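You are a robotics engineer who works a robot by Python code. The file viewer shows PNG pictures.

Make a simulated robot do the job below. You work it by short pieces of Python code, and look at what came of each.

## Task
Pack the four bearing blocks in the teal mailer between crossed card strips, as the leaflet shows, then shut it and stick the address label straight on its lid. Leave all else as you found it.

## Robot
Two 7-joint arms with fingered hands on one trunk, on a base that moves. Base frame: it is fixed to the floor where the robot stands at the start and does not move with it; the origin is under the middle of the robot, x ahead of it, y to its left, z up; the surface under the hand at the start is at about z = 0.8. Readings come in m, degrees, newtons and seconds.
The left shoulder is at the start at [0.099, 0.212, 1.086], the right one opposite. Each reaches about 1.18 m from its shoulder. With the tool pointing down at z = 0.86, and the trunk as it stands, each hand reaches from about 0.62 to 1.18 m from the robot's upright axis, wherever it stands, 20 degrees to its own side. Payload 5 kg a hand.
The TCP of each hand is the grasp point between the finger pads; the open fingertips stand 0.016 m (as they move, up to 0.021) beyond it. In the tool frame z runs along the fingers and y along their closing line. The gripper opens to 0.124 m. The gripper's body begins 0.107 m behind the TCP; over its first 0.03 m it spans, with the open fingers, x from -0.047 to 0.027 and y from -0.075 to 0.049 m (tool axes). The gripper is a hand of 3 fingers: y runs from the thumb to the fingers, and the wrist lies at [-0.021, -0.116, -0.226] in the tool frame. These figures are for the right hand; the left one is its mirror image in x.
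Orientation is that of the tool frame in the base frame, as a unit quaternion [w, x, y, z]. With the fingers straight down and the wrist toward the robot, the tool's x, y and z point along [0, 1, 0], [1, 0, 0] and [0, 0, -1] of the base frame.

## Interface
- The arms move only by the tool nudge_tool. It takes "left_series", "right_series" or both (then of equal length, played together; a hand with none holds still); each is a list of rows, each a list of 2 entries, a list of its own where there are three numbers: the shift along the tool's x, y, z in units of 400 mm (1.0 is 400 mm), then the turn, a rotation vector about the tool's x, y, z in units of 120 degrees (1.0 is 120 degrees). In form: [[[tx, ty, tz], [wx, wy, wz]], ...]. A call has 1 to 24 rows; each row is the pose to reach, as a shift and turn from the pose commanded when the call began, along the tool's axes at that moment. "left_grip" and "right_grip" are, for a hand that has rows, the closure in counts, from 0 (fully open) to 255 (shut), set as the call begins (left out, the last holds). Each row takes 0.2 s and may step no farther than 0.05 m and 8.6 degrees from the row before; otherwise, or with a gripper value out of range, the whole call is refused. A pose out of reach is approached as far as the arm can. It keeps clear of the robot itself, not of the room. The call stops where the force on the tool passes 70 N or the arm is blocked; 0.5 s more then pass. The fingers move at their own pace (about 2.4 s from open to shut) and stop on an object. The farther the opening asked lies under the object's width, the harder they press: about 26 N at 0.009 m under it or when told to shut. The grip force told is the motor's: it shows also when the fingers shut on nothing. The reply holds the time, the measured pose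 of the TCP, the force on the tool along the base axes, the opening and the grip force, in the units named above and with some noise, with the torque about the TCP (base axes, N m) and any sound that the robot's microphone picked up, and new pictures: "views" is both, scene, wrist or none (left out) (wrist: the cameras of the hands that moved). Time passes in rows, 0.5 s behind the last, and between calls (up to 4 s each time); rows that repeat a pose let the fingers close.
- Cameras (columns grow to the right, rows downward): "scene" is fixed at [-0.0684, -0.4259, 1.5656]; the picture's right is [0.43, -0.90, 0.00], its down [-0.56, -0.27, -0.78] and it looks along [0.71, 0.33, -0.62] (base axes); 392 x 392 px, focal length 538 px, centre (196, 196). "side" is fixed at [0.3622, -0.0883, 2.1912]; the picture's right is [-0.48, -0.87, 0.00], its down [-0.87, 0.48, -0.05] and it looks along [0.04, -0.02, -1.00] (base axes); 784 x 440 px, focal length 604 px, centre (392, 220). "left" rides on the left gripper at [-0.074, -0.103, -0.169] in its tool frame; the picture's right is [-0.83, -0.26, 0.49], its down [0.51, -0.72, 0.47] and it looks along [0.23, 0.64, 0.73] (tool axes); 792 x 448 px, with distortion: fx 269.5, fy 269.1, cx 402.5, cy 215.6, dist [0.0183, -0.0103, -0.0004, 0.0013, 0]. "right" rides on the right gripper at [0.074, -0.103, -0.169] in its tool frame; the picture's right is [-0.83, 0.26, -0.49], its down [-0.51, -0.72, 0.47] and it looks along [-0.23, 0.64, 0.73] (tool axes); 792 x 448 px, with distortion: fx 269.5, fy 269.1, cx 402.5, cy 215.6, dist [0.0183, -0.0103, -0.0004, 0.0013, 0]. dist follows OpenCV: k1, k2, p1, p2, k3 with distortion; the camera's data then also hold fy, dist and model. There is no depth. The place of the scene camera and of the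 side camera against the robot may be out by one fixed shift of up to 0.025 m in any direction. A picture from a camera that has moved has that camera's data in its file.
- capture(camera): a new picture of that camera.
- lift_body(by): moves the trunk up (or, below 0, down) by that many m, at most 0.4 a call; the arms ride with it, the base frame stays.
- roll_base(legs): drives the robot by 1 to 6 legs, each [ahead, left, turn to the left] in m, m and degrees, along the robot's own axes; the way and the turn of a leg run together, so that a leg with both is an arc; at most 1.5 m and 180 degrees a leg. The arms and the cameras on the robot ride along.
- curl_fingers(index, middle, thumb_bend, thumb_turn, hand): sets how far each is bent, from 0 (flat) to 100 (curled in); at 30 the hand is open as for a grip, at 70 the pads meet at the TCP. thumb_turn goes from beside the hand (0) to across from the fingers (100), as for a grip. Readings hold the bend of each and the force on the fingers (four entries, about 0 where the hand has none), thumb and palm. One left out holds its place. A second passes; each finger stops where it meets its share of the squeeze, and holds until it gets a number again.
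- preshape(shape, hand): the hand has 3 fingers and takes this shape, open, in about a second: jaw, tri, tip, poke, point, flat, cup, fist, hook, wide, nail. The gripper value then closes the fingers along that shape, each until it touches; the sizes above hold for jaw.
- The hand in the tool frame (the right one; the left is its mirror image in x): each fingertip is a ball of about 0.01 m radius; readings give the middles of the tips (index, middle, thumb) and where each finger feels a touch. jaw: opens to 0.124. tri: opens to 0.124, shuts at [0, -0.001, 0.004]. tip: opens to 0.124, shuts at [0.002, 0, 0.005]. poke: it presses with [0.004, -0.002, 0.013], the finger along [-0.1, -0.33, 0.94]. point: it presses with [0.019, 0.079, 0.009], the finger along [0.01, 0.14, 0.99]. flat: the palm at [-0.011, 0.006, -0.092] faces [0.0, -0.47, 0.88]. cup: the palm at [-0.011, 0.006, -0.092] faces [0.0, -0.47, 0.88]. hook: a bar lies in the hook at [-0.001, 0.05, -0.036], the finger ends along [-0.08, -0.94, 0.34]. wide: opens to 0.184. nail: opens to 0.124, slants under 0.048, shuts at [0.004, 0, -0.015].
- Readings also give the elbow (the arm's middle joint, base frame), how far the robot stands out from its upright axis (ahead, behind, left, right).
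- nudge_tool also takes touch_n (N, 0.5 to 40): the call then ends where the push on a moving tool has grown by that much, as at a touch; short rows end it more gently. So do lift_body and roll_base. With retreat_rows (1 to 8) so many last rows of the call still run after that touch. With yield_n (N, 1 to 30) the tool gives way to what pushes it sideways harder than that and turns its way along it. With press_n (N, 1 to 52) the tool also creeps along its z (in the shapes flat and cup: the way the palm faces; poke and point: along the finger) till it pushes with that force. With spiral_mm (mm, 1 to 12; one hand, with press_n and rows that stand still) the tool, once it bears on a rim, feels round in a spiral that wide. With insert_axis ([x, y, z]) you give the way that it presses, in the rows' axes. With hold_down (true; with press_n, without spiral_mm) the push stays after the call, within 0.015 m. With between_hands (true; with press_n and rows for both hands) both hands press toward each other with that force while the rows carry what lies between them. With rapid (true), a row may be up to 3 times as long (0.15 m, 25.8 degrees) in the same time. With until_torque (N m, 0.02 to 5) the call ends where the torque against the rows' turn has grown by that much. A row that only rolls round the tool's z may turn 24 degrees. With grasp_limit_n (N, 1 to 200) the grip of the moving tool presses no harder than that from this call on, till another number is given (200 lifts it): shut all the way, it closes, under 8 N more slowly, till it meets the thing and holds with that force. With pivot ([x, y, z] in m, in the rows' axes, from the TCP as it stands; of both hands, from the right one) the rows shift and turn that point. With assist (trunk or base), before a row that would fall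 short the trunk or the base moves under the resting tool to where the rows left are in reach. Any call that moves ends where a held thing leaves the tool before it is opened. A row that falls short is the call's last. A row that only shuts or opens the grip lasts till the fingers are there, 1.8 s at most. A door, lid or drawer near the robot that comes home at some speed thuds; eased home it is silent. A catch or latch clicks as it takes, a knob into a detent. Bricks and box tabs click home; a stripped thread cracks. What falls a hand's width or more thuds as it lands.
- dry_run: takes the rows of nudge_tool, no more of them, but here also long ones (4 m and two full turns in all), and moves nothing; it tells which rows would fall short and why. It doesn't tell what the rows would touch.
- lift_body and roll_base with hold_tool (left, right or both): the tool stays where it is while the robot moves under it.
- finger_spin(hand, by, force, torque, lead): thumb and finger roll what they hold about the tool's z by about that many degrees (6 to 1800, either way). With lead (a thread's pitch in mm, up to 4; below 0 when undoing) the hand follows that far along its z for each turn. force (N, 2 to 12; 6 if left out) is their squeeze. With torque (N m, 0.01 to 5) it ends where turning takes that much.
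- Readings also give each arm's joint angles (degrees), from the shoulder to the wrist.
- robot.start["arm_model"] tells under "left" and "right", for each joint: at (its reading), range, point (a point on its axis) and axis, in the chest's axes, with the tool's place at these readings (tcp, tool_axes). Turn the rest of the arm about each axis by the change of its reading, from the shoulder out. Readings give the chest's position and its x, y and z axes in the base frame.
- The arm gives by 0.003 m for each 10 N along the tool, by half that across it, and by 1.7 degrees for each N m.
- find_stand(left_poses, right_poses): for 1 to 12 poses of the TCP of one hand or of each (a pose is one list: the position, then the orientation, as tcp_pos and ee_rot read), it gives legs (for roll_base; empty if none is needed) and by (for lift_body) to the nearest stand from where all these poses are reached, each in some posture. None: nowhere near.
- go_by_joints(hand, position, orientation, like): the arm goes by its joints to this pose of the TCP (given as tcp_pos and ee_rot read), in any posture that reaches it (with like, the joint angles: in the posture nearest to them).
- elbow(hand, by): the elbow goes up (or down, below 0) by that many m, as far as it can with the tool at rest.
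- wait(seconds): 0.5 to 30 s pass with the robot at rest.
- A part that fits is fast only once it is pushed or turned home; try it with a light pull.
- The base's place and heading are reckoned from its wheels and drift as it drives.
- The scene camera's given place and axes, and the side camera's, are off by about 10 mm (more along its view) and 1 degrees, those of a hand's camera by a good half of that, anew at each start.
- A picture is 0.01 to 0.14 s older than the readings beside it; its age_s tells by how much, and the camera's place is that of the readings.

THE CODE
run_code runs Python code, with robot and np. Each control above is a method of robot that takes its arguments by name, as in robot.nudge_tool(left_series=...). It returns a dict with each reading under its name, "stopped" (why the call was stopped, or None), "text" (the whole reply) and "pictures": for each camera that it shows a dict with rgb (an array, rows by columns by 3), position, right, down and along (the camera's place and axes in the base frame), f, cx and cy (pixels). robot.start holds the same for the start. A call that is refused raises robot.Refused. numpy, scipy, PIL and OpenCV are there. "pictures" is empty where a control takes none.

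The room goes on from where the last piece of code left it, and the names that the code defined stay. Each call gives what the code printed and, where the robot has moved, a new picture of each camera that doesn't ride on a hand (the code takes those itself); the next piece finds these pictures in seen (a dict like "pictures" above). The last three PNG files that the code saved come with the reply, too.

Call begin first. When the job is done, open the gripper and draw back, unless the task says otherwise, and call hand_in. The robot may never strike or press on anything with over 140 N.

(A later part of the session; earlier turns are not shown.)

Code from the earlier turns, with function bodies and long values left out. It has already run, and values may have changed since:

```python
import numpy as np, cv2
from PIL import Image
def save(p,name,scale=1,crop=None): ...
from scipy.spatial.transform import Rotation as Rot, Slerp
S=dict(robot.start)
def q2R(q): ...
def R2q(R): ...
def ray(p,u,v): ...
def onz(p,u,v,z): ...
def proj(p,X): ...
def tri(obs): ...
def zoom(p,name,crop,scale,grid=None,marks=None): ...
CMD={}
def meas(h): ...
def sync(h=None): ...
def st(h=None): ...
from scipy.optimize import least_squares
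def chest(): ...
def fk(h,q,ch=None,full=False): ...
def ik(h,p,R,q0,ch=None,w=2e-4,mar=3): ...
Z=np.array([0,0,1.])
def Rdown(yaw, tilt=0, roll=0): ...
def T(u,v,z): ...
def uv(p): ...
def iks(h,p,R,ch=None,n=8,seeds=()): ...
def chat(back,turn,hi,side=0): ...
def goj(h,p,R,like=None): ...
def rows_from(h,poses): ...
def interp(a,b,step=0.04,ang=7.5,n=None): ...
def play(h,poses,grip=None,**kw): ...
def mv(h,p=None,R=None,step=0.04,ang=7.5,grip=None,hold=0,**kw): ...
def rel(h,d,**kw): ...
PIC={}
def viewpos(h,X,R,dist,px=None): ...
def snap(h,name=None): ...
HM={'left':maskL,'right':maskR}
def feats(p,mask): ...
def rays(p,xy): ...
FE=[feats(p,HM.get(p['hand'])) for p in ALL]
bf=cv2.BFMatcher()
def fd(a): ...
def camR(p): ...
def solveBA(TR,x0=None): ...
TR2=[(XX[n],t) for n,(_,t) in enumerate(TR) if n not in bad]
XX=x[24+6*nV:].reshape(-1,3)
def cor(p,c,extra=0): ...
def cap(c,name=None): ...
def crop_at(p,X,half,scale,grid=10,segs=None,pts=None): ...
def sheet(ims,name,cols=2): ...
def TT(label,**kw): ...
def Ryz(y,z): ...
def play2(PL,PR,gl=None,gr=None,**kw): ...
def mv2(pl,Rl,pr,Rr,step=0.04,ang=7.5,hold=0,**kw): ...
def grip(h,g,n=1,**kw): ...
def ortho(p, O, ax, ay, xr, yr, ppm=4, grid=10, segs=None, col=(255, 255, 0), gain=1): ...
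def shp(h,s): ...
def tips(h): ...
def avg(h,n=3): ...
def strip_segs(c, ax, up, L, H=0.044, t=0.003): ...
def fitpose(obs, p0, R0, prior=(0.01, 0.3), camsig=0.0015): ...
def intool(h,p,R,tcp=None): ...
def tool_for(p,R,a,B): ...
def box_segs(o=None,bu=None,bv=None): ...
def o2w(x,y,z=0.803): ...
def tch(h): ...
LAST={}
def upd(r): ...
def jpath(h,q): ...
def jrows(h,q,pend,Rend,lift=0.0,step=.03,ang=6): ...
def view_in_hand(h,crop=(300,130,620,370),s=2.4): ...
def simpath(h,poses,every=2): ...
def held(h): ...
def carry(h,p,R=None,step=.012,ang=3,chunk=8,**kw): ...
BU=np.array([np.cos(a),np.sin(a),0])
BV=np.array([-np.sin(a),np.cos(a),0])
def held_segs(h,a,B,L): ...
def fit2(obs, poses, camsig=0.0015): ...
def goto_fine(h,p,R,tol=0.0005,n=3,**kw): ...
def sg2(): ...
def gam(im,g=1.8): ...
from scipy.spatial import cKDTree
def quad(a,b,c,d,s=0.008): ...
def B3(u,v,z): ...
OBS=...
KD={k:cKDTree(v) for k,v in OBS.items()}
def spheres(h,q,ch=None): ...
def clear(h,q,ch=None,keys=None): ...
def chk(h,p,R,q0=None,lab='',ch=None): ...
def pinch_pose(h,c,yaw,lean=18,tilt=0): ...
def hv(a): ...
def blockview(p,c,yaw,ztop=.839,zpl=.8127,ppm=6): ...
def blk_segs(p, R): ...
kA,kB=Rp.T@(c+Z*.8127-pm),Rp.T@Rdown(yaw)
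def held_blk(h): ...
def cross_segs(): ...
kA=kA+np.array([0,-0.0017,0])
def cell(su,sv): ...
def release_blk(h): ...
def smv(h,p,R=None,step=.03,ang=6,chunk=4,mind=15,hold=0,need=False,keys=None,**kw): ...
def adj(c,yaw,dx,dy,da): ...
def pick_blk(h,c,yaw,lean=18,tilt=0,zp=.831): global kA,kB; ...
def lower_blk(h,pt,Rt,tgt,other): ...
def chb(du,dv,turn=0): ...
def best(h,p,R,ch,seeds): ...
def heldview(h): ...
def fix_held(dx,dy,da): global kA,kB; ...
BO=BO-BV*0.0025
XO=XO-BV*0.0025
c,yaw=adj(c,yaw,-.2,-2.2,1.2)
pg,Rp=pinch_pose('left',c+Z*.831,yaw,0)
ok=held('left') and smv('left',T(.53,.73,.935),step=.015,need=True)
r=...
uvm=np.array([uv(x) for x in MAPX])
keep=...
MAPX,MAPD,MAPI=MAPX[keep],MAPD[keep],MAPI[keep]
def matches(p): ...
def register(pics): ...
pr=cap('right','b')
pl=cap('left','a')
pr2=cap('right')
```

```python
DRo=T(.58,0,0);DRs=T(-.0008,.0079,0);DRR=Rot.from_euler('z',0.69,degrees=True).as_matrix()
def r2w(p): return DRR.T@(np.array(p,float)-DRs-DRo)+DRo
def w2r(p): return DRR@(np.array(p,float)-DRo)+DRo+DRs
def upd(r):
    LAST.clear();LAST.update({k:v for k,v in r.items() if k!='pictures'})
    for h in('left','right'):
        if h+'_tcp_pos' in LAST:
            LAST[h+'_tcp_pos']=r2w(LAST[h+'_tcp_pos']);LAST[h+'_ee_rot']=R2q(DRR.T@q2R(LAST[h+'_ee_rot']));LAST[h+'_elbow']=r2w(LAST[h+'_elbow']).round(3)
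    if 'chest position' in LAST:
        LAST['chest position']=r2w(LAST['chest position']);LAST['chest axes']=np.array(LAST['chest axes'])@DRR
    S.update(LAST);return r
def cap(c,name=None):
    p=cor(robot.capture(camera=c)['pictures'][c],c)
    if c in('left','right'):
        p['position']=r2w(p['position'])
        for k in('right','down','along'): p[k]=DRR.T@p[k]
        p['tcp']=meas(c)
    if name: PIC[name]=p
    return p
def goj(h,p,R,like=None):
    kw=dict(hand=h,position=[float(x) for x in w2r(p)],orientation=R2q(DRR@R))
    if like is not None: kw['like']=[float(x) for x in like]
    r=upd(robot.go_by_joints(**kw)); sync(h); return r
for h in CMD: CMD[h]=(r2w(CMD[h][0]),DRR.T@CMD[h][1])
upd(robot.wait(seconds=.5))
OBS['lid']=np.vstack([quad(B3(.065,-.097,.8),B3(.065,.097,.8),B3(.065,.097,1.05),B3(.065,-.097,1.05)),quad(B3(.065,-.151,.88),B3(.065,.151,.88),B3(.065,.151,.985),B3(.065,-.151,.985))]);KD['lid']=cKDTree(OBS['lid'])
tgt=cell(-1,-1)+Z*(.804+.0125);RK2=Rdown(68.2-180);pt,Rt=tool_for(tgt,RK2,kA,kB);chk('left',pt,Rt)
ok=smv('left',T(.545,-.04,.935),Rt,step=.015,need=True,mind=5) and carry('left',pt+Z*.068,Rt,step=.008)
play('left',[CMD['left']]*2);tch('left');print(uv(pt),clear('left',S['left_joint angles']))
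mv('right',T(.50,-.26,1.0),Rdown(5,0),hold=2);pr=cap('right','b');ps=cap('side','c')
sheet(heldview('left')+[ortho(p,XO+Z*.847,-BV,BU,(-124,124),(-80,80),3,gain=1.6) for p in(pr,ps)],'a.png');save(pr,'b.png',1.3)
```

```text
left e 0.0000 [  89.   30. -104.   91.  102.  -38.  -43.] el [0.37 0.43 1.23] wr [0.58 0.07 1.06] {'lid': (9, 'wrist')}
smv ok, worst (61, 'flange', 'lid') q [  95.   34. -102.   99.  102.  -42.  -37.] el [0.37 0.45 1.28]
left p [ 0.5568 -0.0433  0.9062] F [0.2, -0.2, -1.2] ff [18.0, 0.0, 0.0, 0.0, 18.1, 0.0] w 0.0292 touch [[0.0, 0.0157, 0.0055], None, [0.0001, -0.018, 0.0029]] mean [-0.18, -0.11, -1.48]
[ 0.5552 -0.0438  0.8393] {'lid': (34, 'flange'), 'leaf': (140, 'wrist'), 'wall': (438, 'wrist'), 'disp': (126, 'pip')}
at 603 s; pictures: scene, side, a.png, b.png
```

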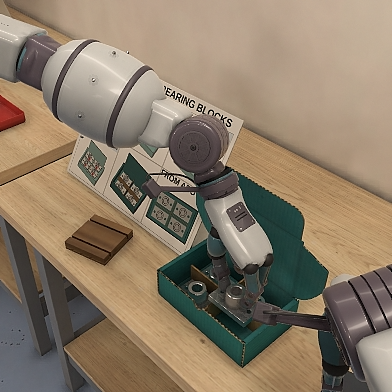

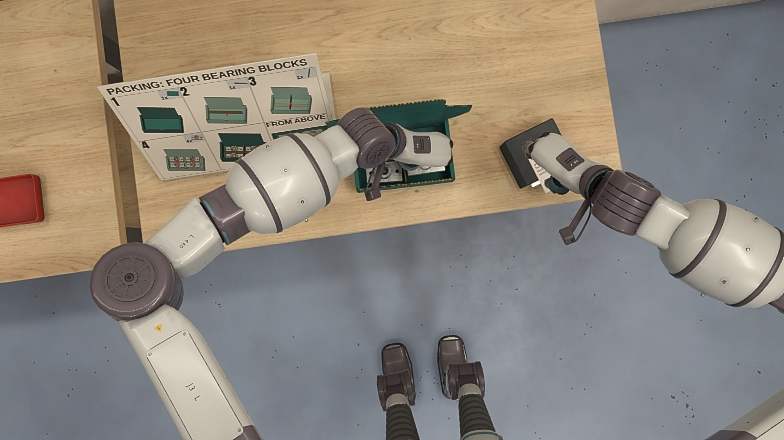

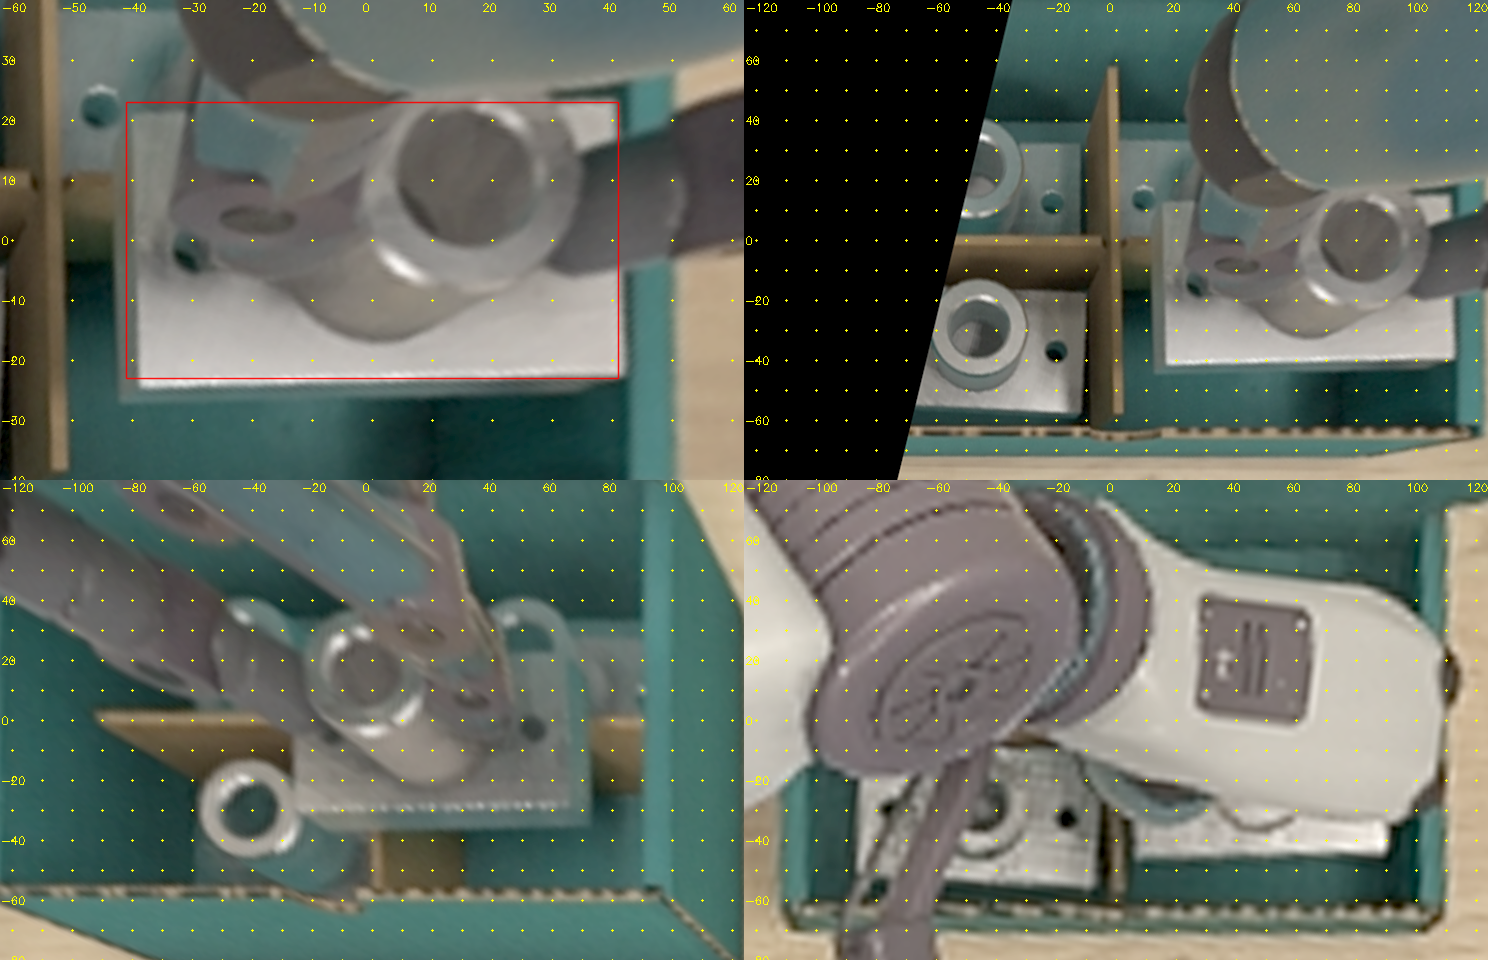

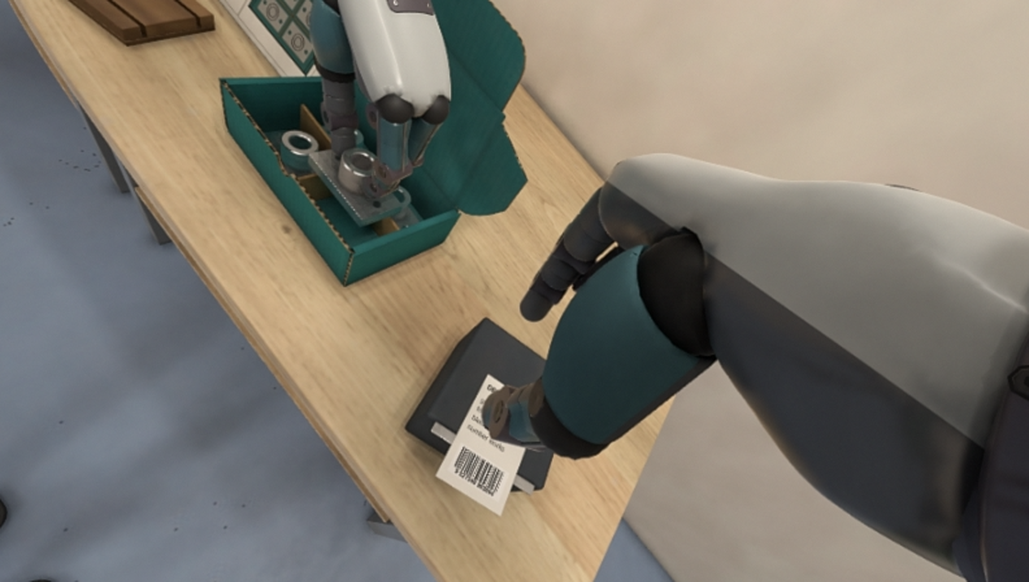

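```python
fix_held(1,-.3,1.5);pt,Rt=tool_for(tgt-BU*.0007,RK2,kA,kB)
carry('left',pt+Z*.066,Rt,ang=1.5)
ok=carry('left',pt+Z*.045,Rt,step=.005,touch_n=2.5) and carry('left',pt+Z*.02,Rt,step=.003,touch_n=2.5);play('left',[CMD['left']]*2);tch('left')
a=heldview('left')
if ok: r=mv('left',pt-Z*.006,Rt,step=.002,touch_n=3);play('left',[CMD['left']]*3);tch('left');print('planned',uv(pt))
sheet(a+heldview('left'),'a.png')
```

```text
left p [ 0.5564 -0.041   0.8586] F [-0.6, 0.1, -2.4] ff [18.0, 0.1, 0.0, 0.0, 18.0, 0.0] w 0.0292 touch [[0.0003, 0.0153, 0.005], None, [0.001, -0.0186, 0.0026]] mean [-0.06, 0.09, -1.22]
!! left stopped: stopped in row 13 (left hand): the force on the tool changed by as much as was asked; the commanded pose now lies on the row's line, as far along as the tool got err 0.0048 0.2
left p [ 0.5555 -0.0426  0.8381] F [0.3, 0.4, 1.7] ff [18.3, 0.1, 0.1, 0.1, 18.3, 0.1] w 0.0294 touch [[-0.0003, 0.0161, 0.0051], None, [0.0007, -0.0177, 0.0031]] mean [0.39, 0.24, 1.28]
planned [ 0.5548 -0.0428  0.8393]
at 613 s; pictures: scene, side, a.png
```

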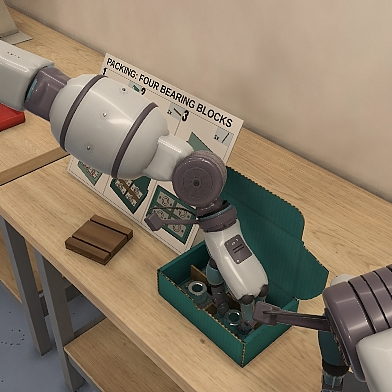

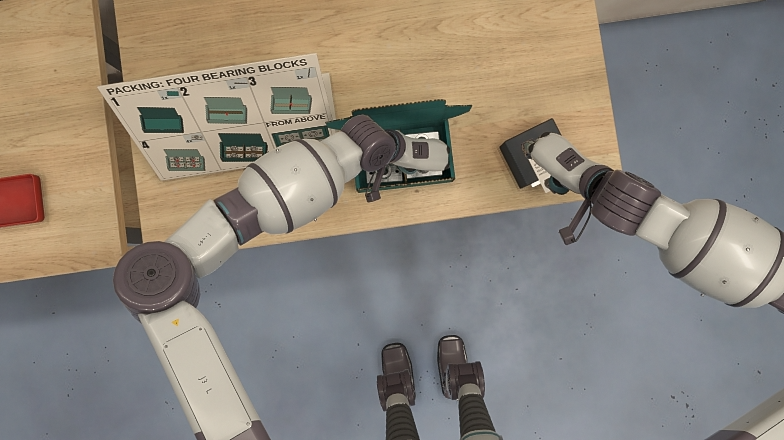

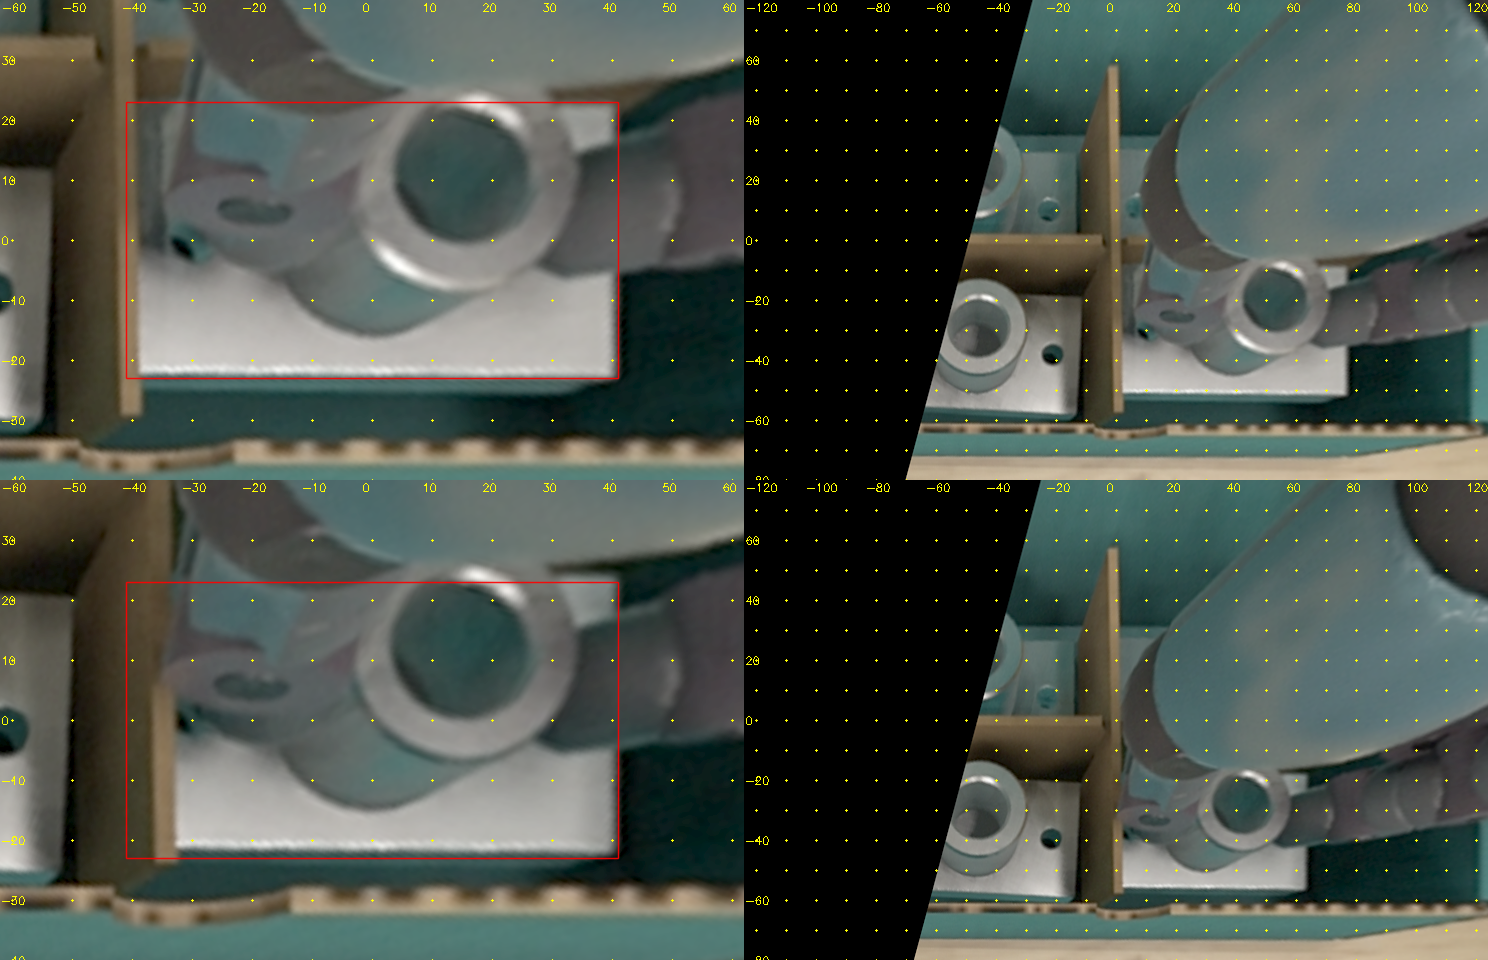

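```python
release_blk('left')
st('left') if 'st' in globals() else None
print(uv(CMD['left'][0]))
ok=smv('left',T(.53,-.03,.975),None)
print(ok, np.round(S['left_joint angles']))
```

```text
left grip 183 w 0.037 gf 5.9 tips [[-0.0002, 0.0252, 0.0038], [0.0133, -0.0037, -0.0679], [-0.0012, -0.0282, 0.0035]] ff [0.0, 0.0, 0.0, 0.0, 0.1, 0.1]
left p [ 0.5555 -0.0426  0.8378] F [0.3, -1.0, -0.5] ff [0.0, 0.0, 0.0, 0.0, 0.1, 0.1] w 0.037 touch None mean [-0.1, -0.12, 0.6]
left p [ 0.4847 -0.2312  0.9233] y [-0.395 -0.919  0.004] z [-0.001 -0.004 -1.   ] F [0.4, 0.4, -0.1] T [-0.02, -0.02, 0.02] w 0.0362 gf 0.1 
    q [94.6, 33.5, -103.3, 99.2, 101.9, -41.1, -37.5] elb [0.502 0.288 1.283]
[ 0.5355 -0.0424  0.923 ]
smv ok, worst (78, 'palm2', 'lid') q [  98.   36. -102.  103.  104.  -44.  -36.] el [0.36 0.47 1.3 ]
True [  98.   36. -102.  103.  104.  -44.  -36.]
at 619 s; pictures: scene, side
```

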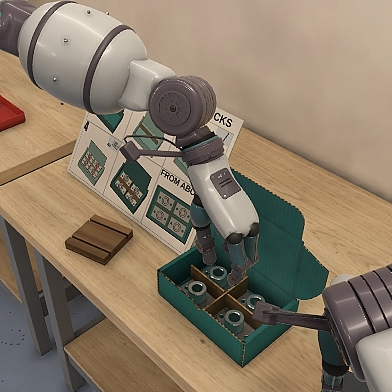

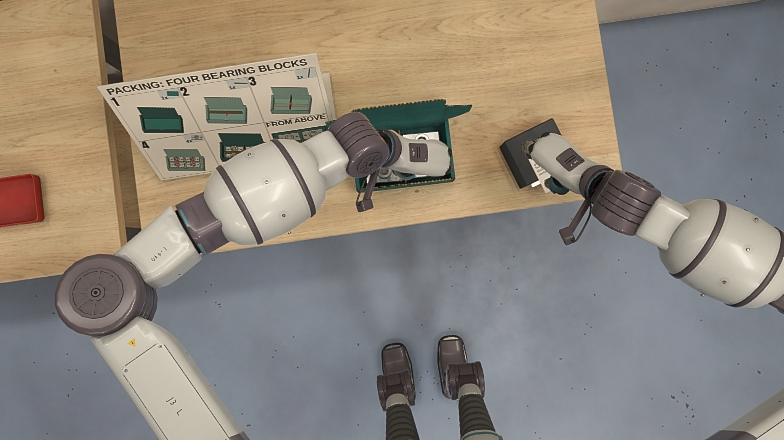

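```python
ok=smv('left',T(.50,.06,1.0),Rdown(-75))
ok=ok and smv('left',T(.50,.16,1.0),Rdown(-35))
pl=cap('left','c_l');pr=cap('right','c_r');ps=cap('scene','c_s');pd=cap('side','c_d')
Image.fromarray(np.vstack([np.asarray(pl['rgb']),np.asarray(pr['rgb'])]).astype(np.uint8)).save('a.png')
a=crop_at(ps,B3(0,0,.88),(100,100),4,grid=0);b=crop_at(pd,B3(0,0,.86),(100,100),4,grid=0)
sheet([a,b],'b.png')
```

```text
smv ok, worst (87, 'palm2', 'lid') q [ 103.   50. -107.  122.   65.  -41.   27.] el [0.28 0.56 1.34]
smv ok, worst (80, 'pip', 'lid') q [  98.   60. -102.  130.   42.  -62.   69.] el [0.22 0.61 1.31]
at 624 s; pictures: scene, side, a.png, b.png
```

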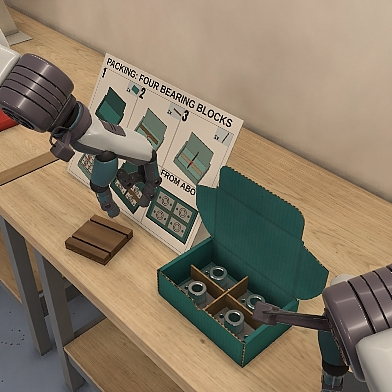

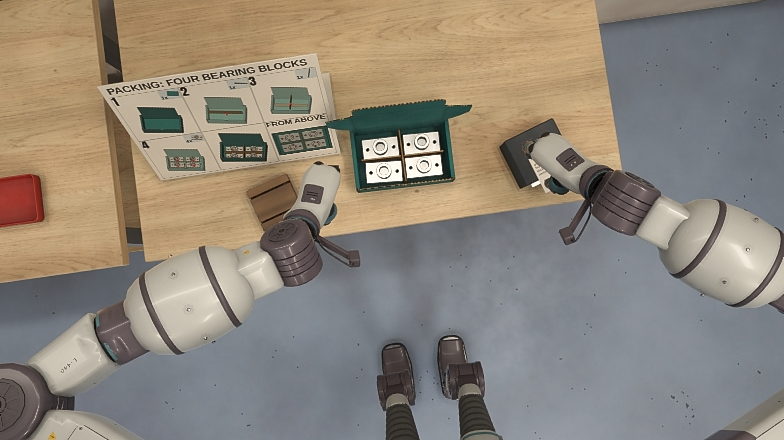

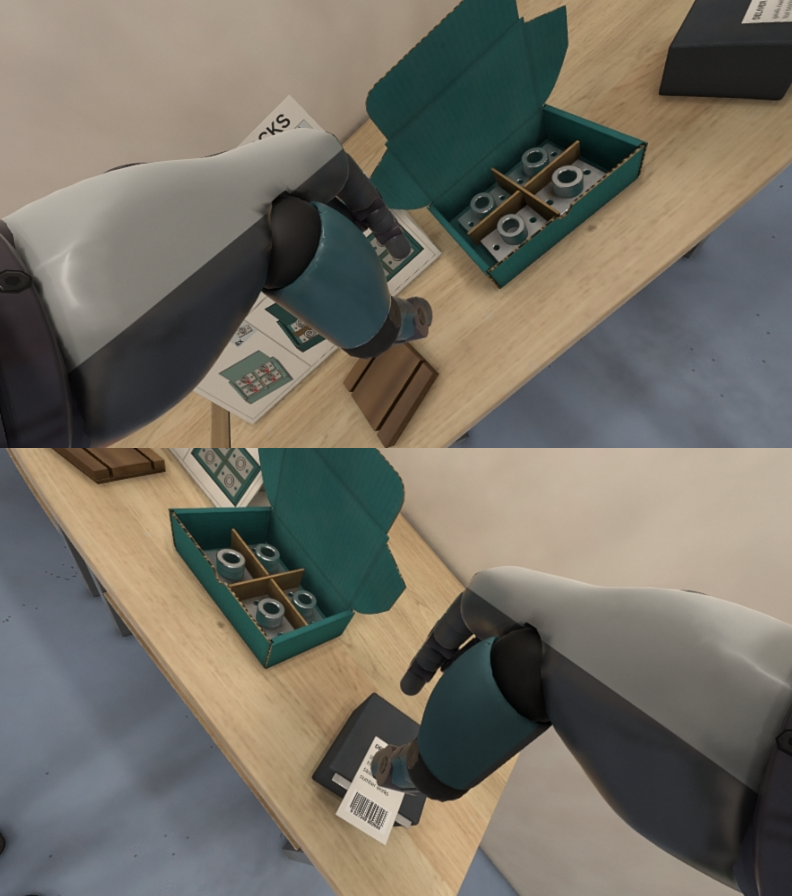

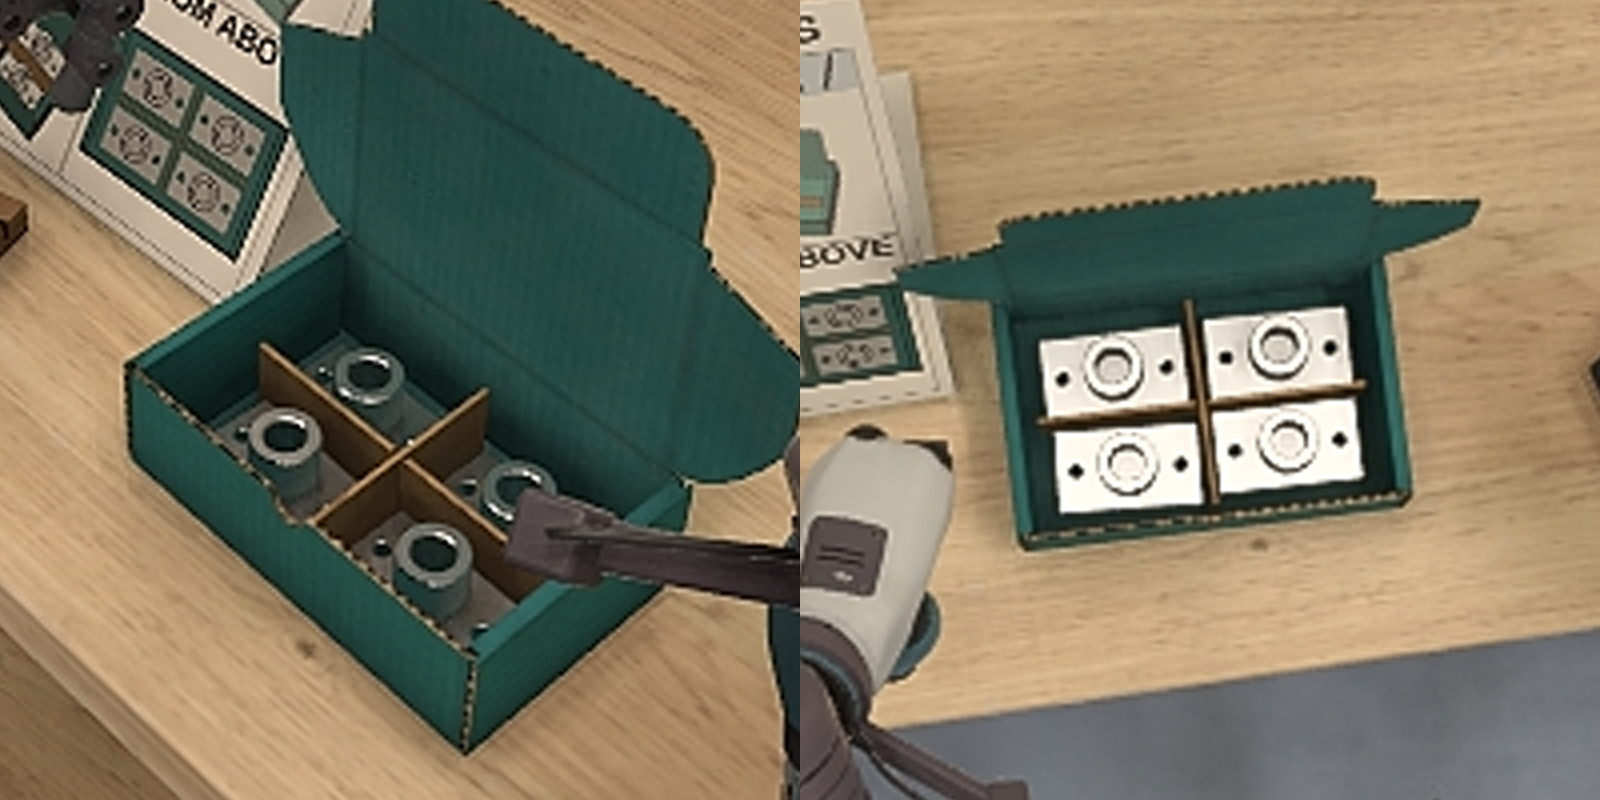

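```python
a=crop_at(pd,T(.68,.35,.93),(130,80),6,grid=0)
Image.fromarray(a).save('a.png')
O=B3(.065,0,.866)
ims=[ortho(p,O,-BV,Z,(-170,170),(-30,200),ppm=2.3,gain=1.6) for p in (pl,pr,ps)]
sheet(ims,'b.png')
print(list(PIC.keys()))
```

```text
['L1', 'R1', 'L2', 'L3', 'cl0', 'cl1', 'cl2', 'cl3', 'cl4', 'cl5', 'cl6', 'cl7', 'cl8', 'cl9', 'cl10', 'cr0', 'cr1', 'cr2', 'cr3', 'cr4', 'cr5', 'cr6', 'cr7', 'cr8', 'cr9', 'cr10', 'cr11', 'cr12', 'scene0', 'side0', 'hl170', 'hl200', 'hl230', 'hl255', 'hjaw', 'htri', 'htip', 'hnail', 'a', 'b', 'd1', 'd2', 'd3', 'd4', 'c', 'd', 'ls1', 'c_l', 'c_r', 'c_s', 'c_d']
at 624 s; pictures: a.png, b.png
```

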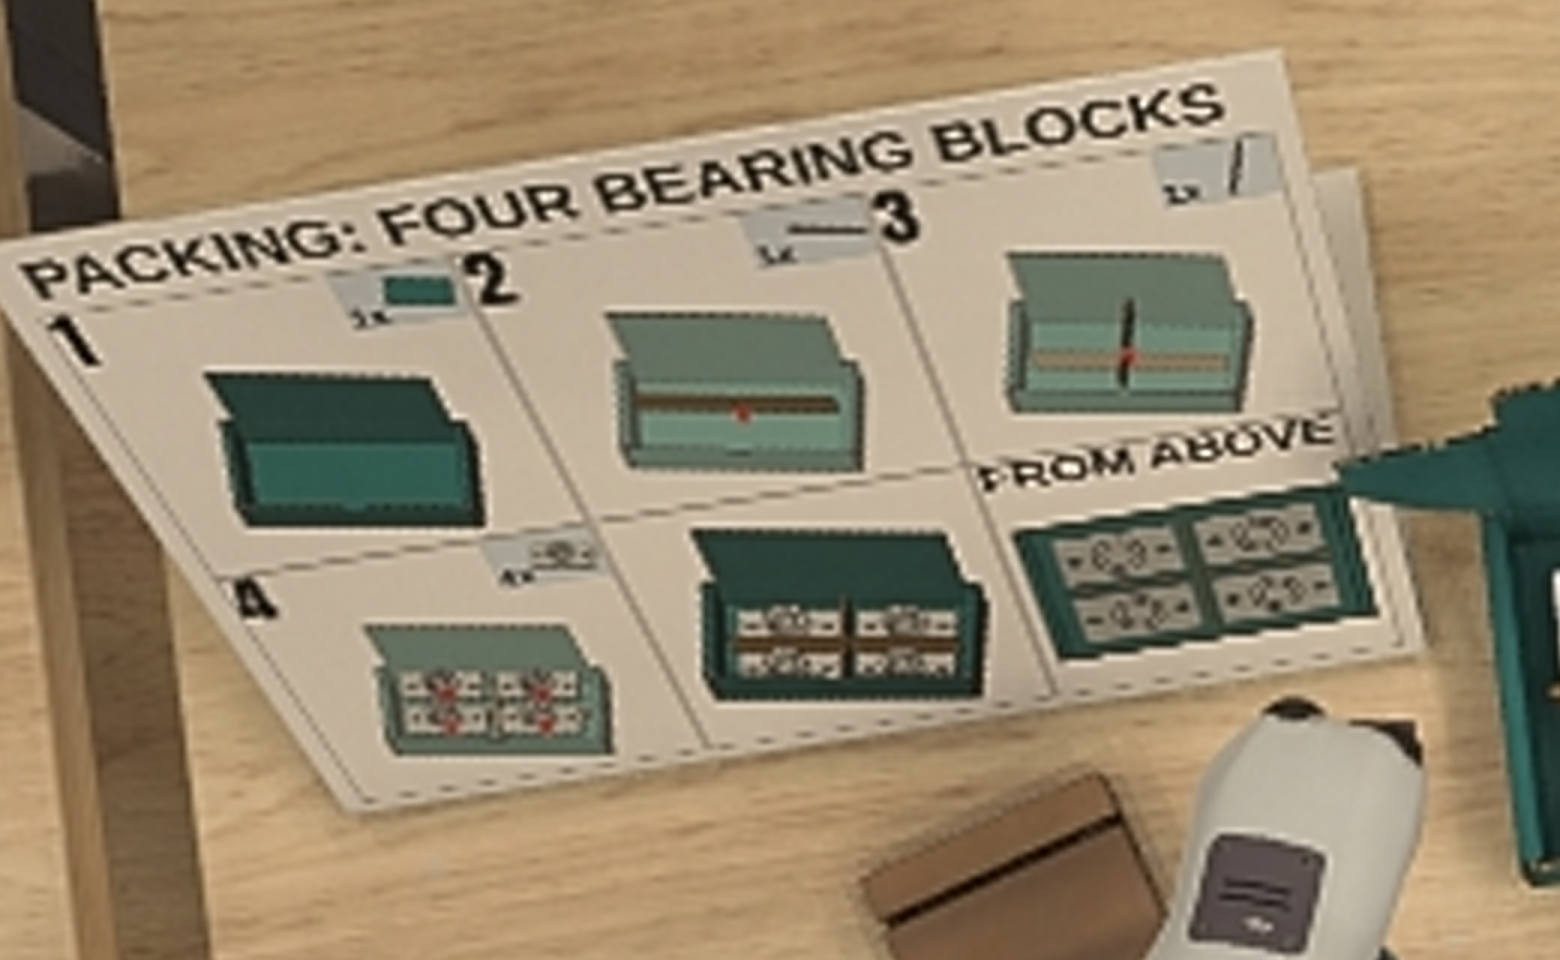

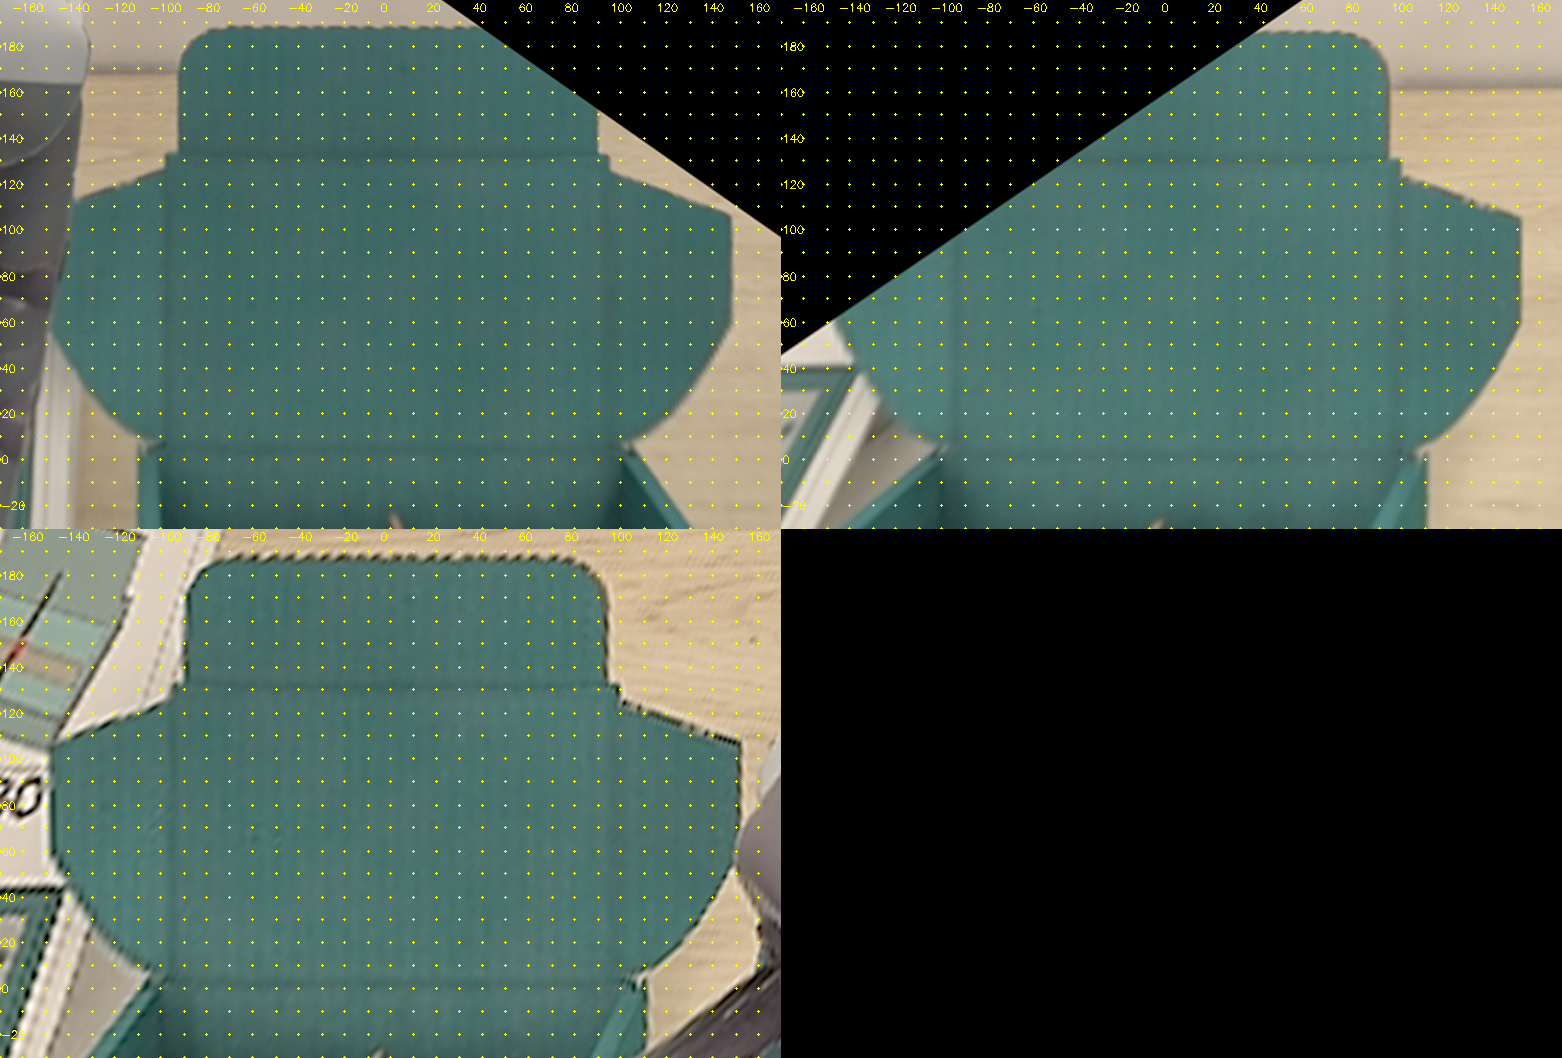

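```python
print({k:(np.shape(v)) for k,v in OBS.items()})
print([k for k in S.keys()])
print(np.round(S['right_joint angles']),np.round(S['left_joint angles']))
for h in('right','left'): print([ (j['range']) for j in robot.start['arm_model'][h]['joints']] if 'joints' in robot.start['arm_model'][h] else robot.start['arm_model'][h])
```

```text
{'lid': (1443, 3), 'leaf': (2160, 3), 'wall': (3864, 3), 'disp': (240, 3)}
['stopped', 'text', 'clock', 'left_tcp_pos', 'left_ee_rot', 'left_force', 'left_wrist_torque', 'left_grip_width', 'left_grasp_force', 'left_shape', 'left_bend', 'left_finger forces', 'left_fingertips', 'left_joint angles', 'left_elbow', 'right_tcp_pos', 'right_ee_rot', 'right_force', 'right_wrist_torque', 'right_grip_width', 'right_grasp_force', 'right_shape', 'right_bend', 'right_finger forces', 'right_fingertips', 'right_joint angles', 'right_elbow', 'trunk travel left (down, up)', 'robot x, y, heading', 'stands out', 'chest position', 'chest axes', 'pictures', 'arm_model', "left joints allow a turn about the tool's z of", 'left_mean force', 'right_mean force', "right joints allow a turn about the tool's z of", 'left_touch', 'heard', 'stopped in row 6 (left hand)', 'left hand out of reach, approached as far as the arm can', 'stopped in row 12 (left hand)', 'right_touch', 'stopped in row 18 (right hand)', 'stopped in row 13 (right hand)', 'stopped in row 7 (right hand)', 'stopped in row 13 (left hand)']
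[ 74.  74. -75. 127.  55. -53.  36.] [  98.   60. -102.  130.   42.  -62.   69.]
{'at': [52.65, 146.68, -34.74, 121.88, -31.96, 24.92, 164.28], 'range': [[-66.0, 170.0], [-23.0, 147.0], [-147.0, 147.0], [2.0, 144.0], [-164.0, 164.0], [-115.0, 115.0], [-172.0, 172.0]], 'point': [[0.02, -0.128, 0.0], [0.02, -0.2117, 0.0], [-0.0753, -0.2906, 0.0727], [-0.271, -0.4917, 0.2591], [-0.1378, -0.5336, 0.3011], [0.1581, -0.5678, 0.3389], [0.2108, -0.5678, 0.323]], 'axis': [[0.0, -1.0, 0.0], [-0.6066, 0.0, -0.795], [-0.6643, -0.5494, 0.5069], [-0.0133, 0.6867, 0.7269], [0.9855, -0.1141, 0.1258], [0.0784, 0.9626, 0.2593], [0.9572, 0.0001, -0.2894]], 'slides': [False, False, False, False, False, False, False], 'tcp': [0.3847, -0.5465, 0.2252], 'tool_axes': [[0.0, 1.0, 0.0001], [0.8072, 0.0, 0.5903], [0.5903, 0.0001, -0.8072]]}
{'at': [115.29, 8.54, -48.46, 95.03, 39.45, -115.17, 56.0], 'range': [[-66.0, 170.0], [-23.0, 147.0], [-147.0, 147.0], [2.0, 144.0], [-164.0, 164.0], [-115.0, 115.0], [-172.0, 172.0]], 'point': [[0.02, 0.1279, 0.0], [0.02, 0.2117, 0.0], [0.1483, 0.233, 0.0606], [0.4412, 0.2562, 0.2254], [0.4358, 0.1531, 0.3284], [0.3576, -0.0722, 0.5108], [0.4102, -0.0722, 0.4949]], 'axis': [[0.0, -1.0, 0.0], [-0.4272, 0.0, 0.9041], [-0.8941, -0.1485, -0.4225], [0.4088, -0.6558, -0.6347], [0.2605, 0.7504, -0.6076], [-0.2401, -0.5592, -0.7935], [-0.9571, 0.0, 0.2896]], 'slides': [False, False, False, False, False, False, False], 'tcp': [0.5841, -0.0935, 0.3971], 'tool_axes': [[0.0, 1.0, 0.0], [0.8073, 0.0, 0.5901], [0.5901, 0.0, -0.8073]]}
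at 624 s; pictures: none, as the robot has not moved
```

```python
shp('right','point')
print(S['right_fingertips'],S['right_bend'],S['right_grip_width'])
def Bc(p): d=np.array(p)-BO;return np.array([d@BU,d@BV,p[2]])
def ptpose(h,tip,R,a=None):
    a=np.array(S[h+'_fingertips'][0]) if a is None else np.array(a)
    return np.array(tip)-R@a,R
A=np.array(S['right_fingertips'][0])
for yaw in (30,45,60,69):
  for tilt in (20,35,50):
    R=Rdown(yaw,tilt);p,_=ptpose('right',B3(.08,-.138,.945),R)
    q=chk('right',p,R,lab='%d %d'%(yaw,tilt))
Image.fromarray(np.asarray(cap('right')['rgb']).astype(np.uint8)).save('a.png')
```

```text
[[0.0193, 0.0801, -0.0007], [-0.014, -0.0102, -0.0628], [0.0235, 0.0392, -0.0319]] [27.0, 96.0, 100.0, 66.0] 0.0
30 20 right e 0.0001 [ 59.  60. -64. 101.  91. -26. -28.] el [ 0.17 -0.61  1.18] wr [ 0.53 -0.36  1.09] {'lid': (14, 'pip')}
30 35 right e 0.0001 [ 79.  61. -99.  97.  32.  14.  37.] el [ 0.2  -0.61  1.24] wr [ 0.51 -0.38  1.02] {'lid': (17, 'pip'), 'disp': (58, 'thumb')}
30 50 right e 0.0000 [ 60.  58. -81.  90.  35.  28.  27.] el [ 0.18 -0.6   1.16] wr [ 0.5  -0.39  0.94] {'lid': (19, 'pip'), 'disp': (7, 'wrist')}
45 20 right e 0.0001 [ 52.  51. -46.  90. 104. -49. -56.] el [ 0.19 -0.56  1.11] wr [ 0.59 -0.39  1.09] {'lid': (19, 'pip')}
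45 35 right e 0.0001 [  89.   55. -112.   84.   14.   33.   55.] el [ 0.25 -0.58  1.27] wr [ 0.58 -0.42  1.02] {'lid': (22, 'pip'), 'disp': (59, 'thumb')}
45 50 right e 0.0001 [ 73.  53. -96.  76.  20.  46.  45.] el [ 0.24 -0.57  1.19] wr [ 0.58 -0.42  0.94] {'lid': (24, 'pip'), 'disp': (13, 'cam')}
60 20 right e 0.0001 [ 56.  43. -43.  76. 109. -67. -72.] el [ 0.23 -0.52  1.1 ] wr [ 0.66 -0.4   1.09] {'lid': (24, 'pip')}
60 35 right e 0.0001 [  91.   47. -114.   69.    6.   54.   61.] el [ 0.3  -0.54  1.26] wr [ 0.66 -0.43  1.02] {'lid': (27, 'pip'), 'disp': (67, 'thumb')}
60 50 right e 0.0001 [  79.   44. -102.   59.   13.   66.   53.] el [ 0.3  -0.52  1.19] wr [ 0.65 -0.44  0.94] {'lid': (29, 'pip'), 'disp': (20, 'cam')}
69 20 right e 0.0001 [ 60.  38. -43.  68. 110. -78. -80.] el [ 0.27 -0.49  1.1 ] wr [ 0.7  -0.4   1.09] {'lid': (27, 'pip')}
69 35 right e 0.0001 [ 55.  32. -32.  59. 115. -83. -90.] el [ 0.26 -0.45  1.06] wr [ 0.7  -0.42  1.02] {'lid': (30, 'pip'), 'disp': (79, 'thumb')}
69 50 right e 0.0001 [  80.   37. -105.   47.   10.   79.   56.] el [ 0.33 -0.47  1.18] wr [ 0.7  -0.43  0.94] {'lid': (32, 'pip'), 'disp': (36, 'cam')}
at 626 s; pictures: scene, side, a.png
```

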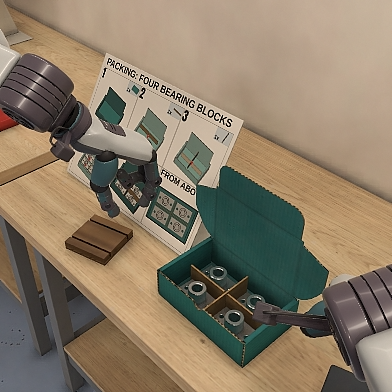

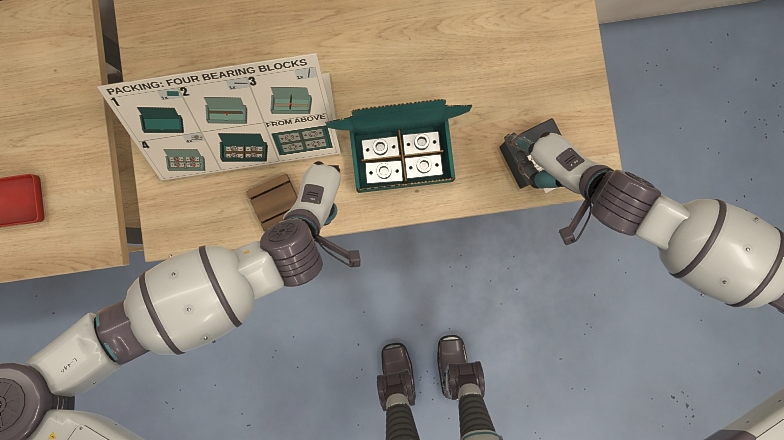

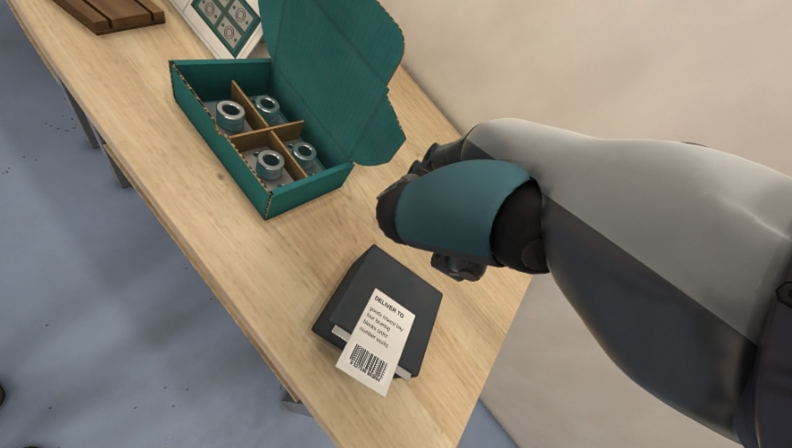

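```python
AR=np.array(S['right_fingertips'][0])
RER=Rdown(52,22)
def eartip(sg,phi,r=.040,d=.0115,s=.068,lid=90):
    # sg=-1 right, +1 left ; returns world point
    f=np.radians(phi);L=np.radians(lid)
    a=-BU*np.cos(L)+Z*np.sin(L)       # along lid from hinge
    n=BU*np.sin(L)+Z*np.cos(L)        # outer normal
    e=sg*BV*np.cos(f)-n*np.sin(f); m=n*np.cos(f)+sg*BV*np.sin(f)
    return B3(.065,0,.866)+a*s+sg*BV*.097+r*e+d*m
def gotip(h,tip,R=None,a=None,**kw):
    R=CMD[h][1] if R is None else R
    a=(AR if h=='right' else AL) if a is None else a
    return mv(h,np.array(tip)-R@a,R,**kw)
t0=eartip(-1,0,d=.028)
ok=smv('right',T(.58,-.30,1.0),Rdown(30,12))
ok=ok and smv('right',t0-BV*.06+Z*.02-RER@AR,RER)
ok=ok and smv('right',t0-RER@AR,RER,step=.015,hold=2,mind=8)
print(Bc(tips('right')[0]),Bc(t0));tch('right')
def look(name='a.png',X=None,hands=('left','right')):
    X=B3(0.02,0,.92) if X is None else X
    ims=[crop_at(cap('scene','s'),X,(100,100),4,grid=0),crop_at(cap('side','d'),X,(100,100),4,grid=0)]
    for h in hands: ims.append(crop_at(cap(h,h[0]),X,(160,160),2.5,grid=0))
    sheet([gam(i,1.4) if False else (255*(i/255.)**(1/1.35)).astype(np.uint8) for i in ims],name)
look()
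```

```text
smv ok, worst (118, 'pip', 'lid') q [ 73.  73. -73. 108.  99. -35. -28.] el [ 0.12 -0.66  1.27]
smv ok, worst (80, 'pip', 'lid') q [ 66.  54. -65.  78. 129. -52. -78.] el [ 0.22 -0.58  1.18]
smv ok, worst (30, 'pip', 'lid') q [ 66.  51. -67.  80. 126. -47. -74.] el [ 0.23 -0.56  1.16]
[ 0.0925 -0.1374  0.9311] [ 0.093 -0.137  0.934]
right p [ 0.6699 -0.2075  0.903 ] F [-0.2, 0.0, 0.6] ff [0.1, 0.0, 0.1, 0.1, 0.0, 0.0] w 0.1192 touch None mean [-0.03, -0.17, -0.2]
at 633 s; pictures: scene, side, a.png
```

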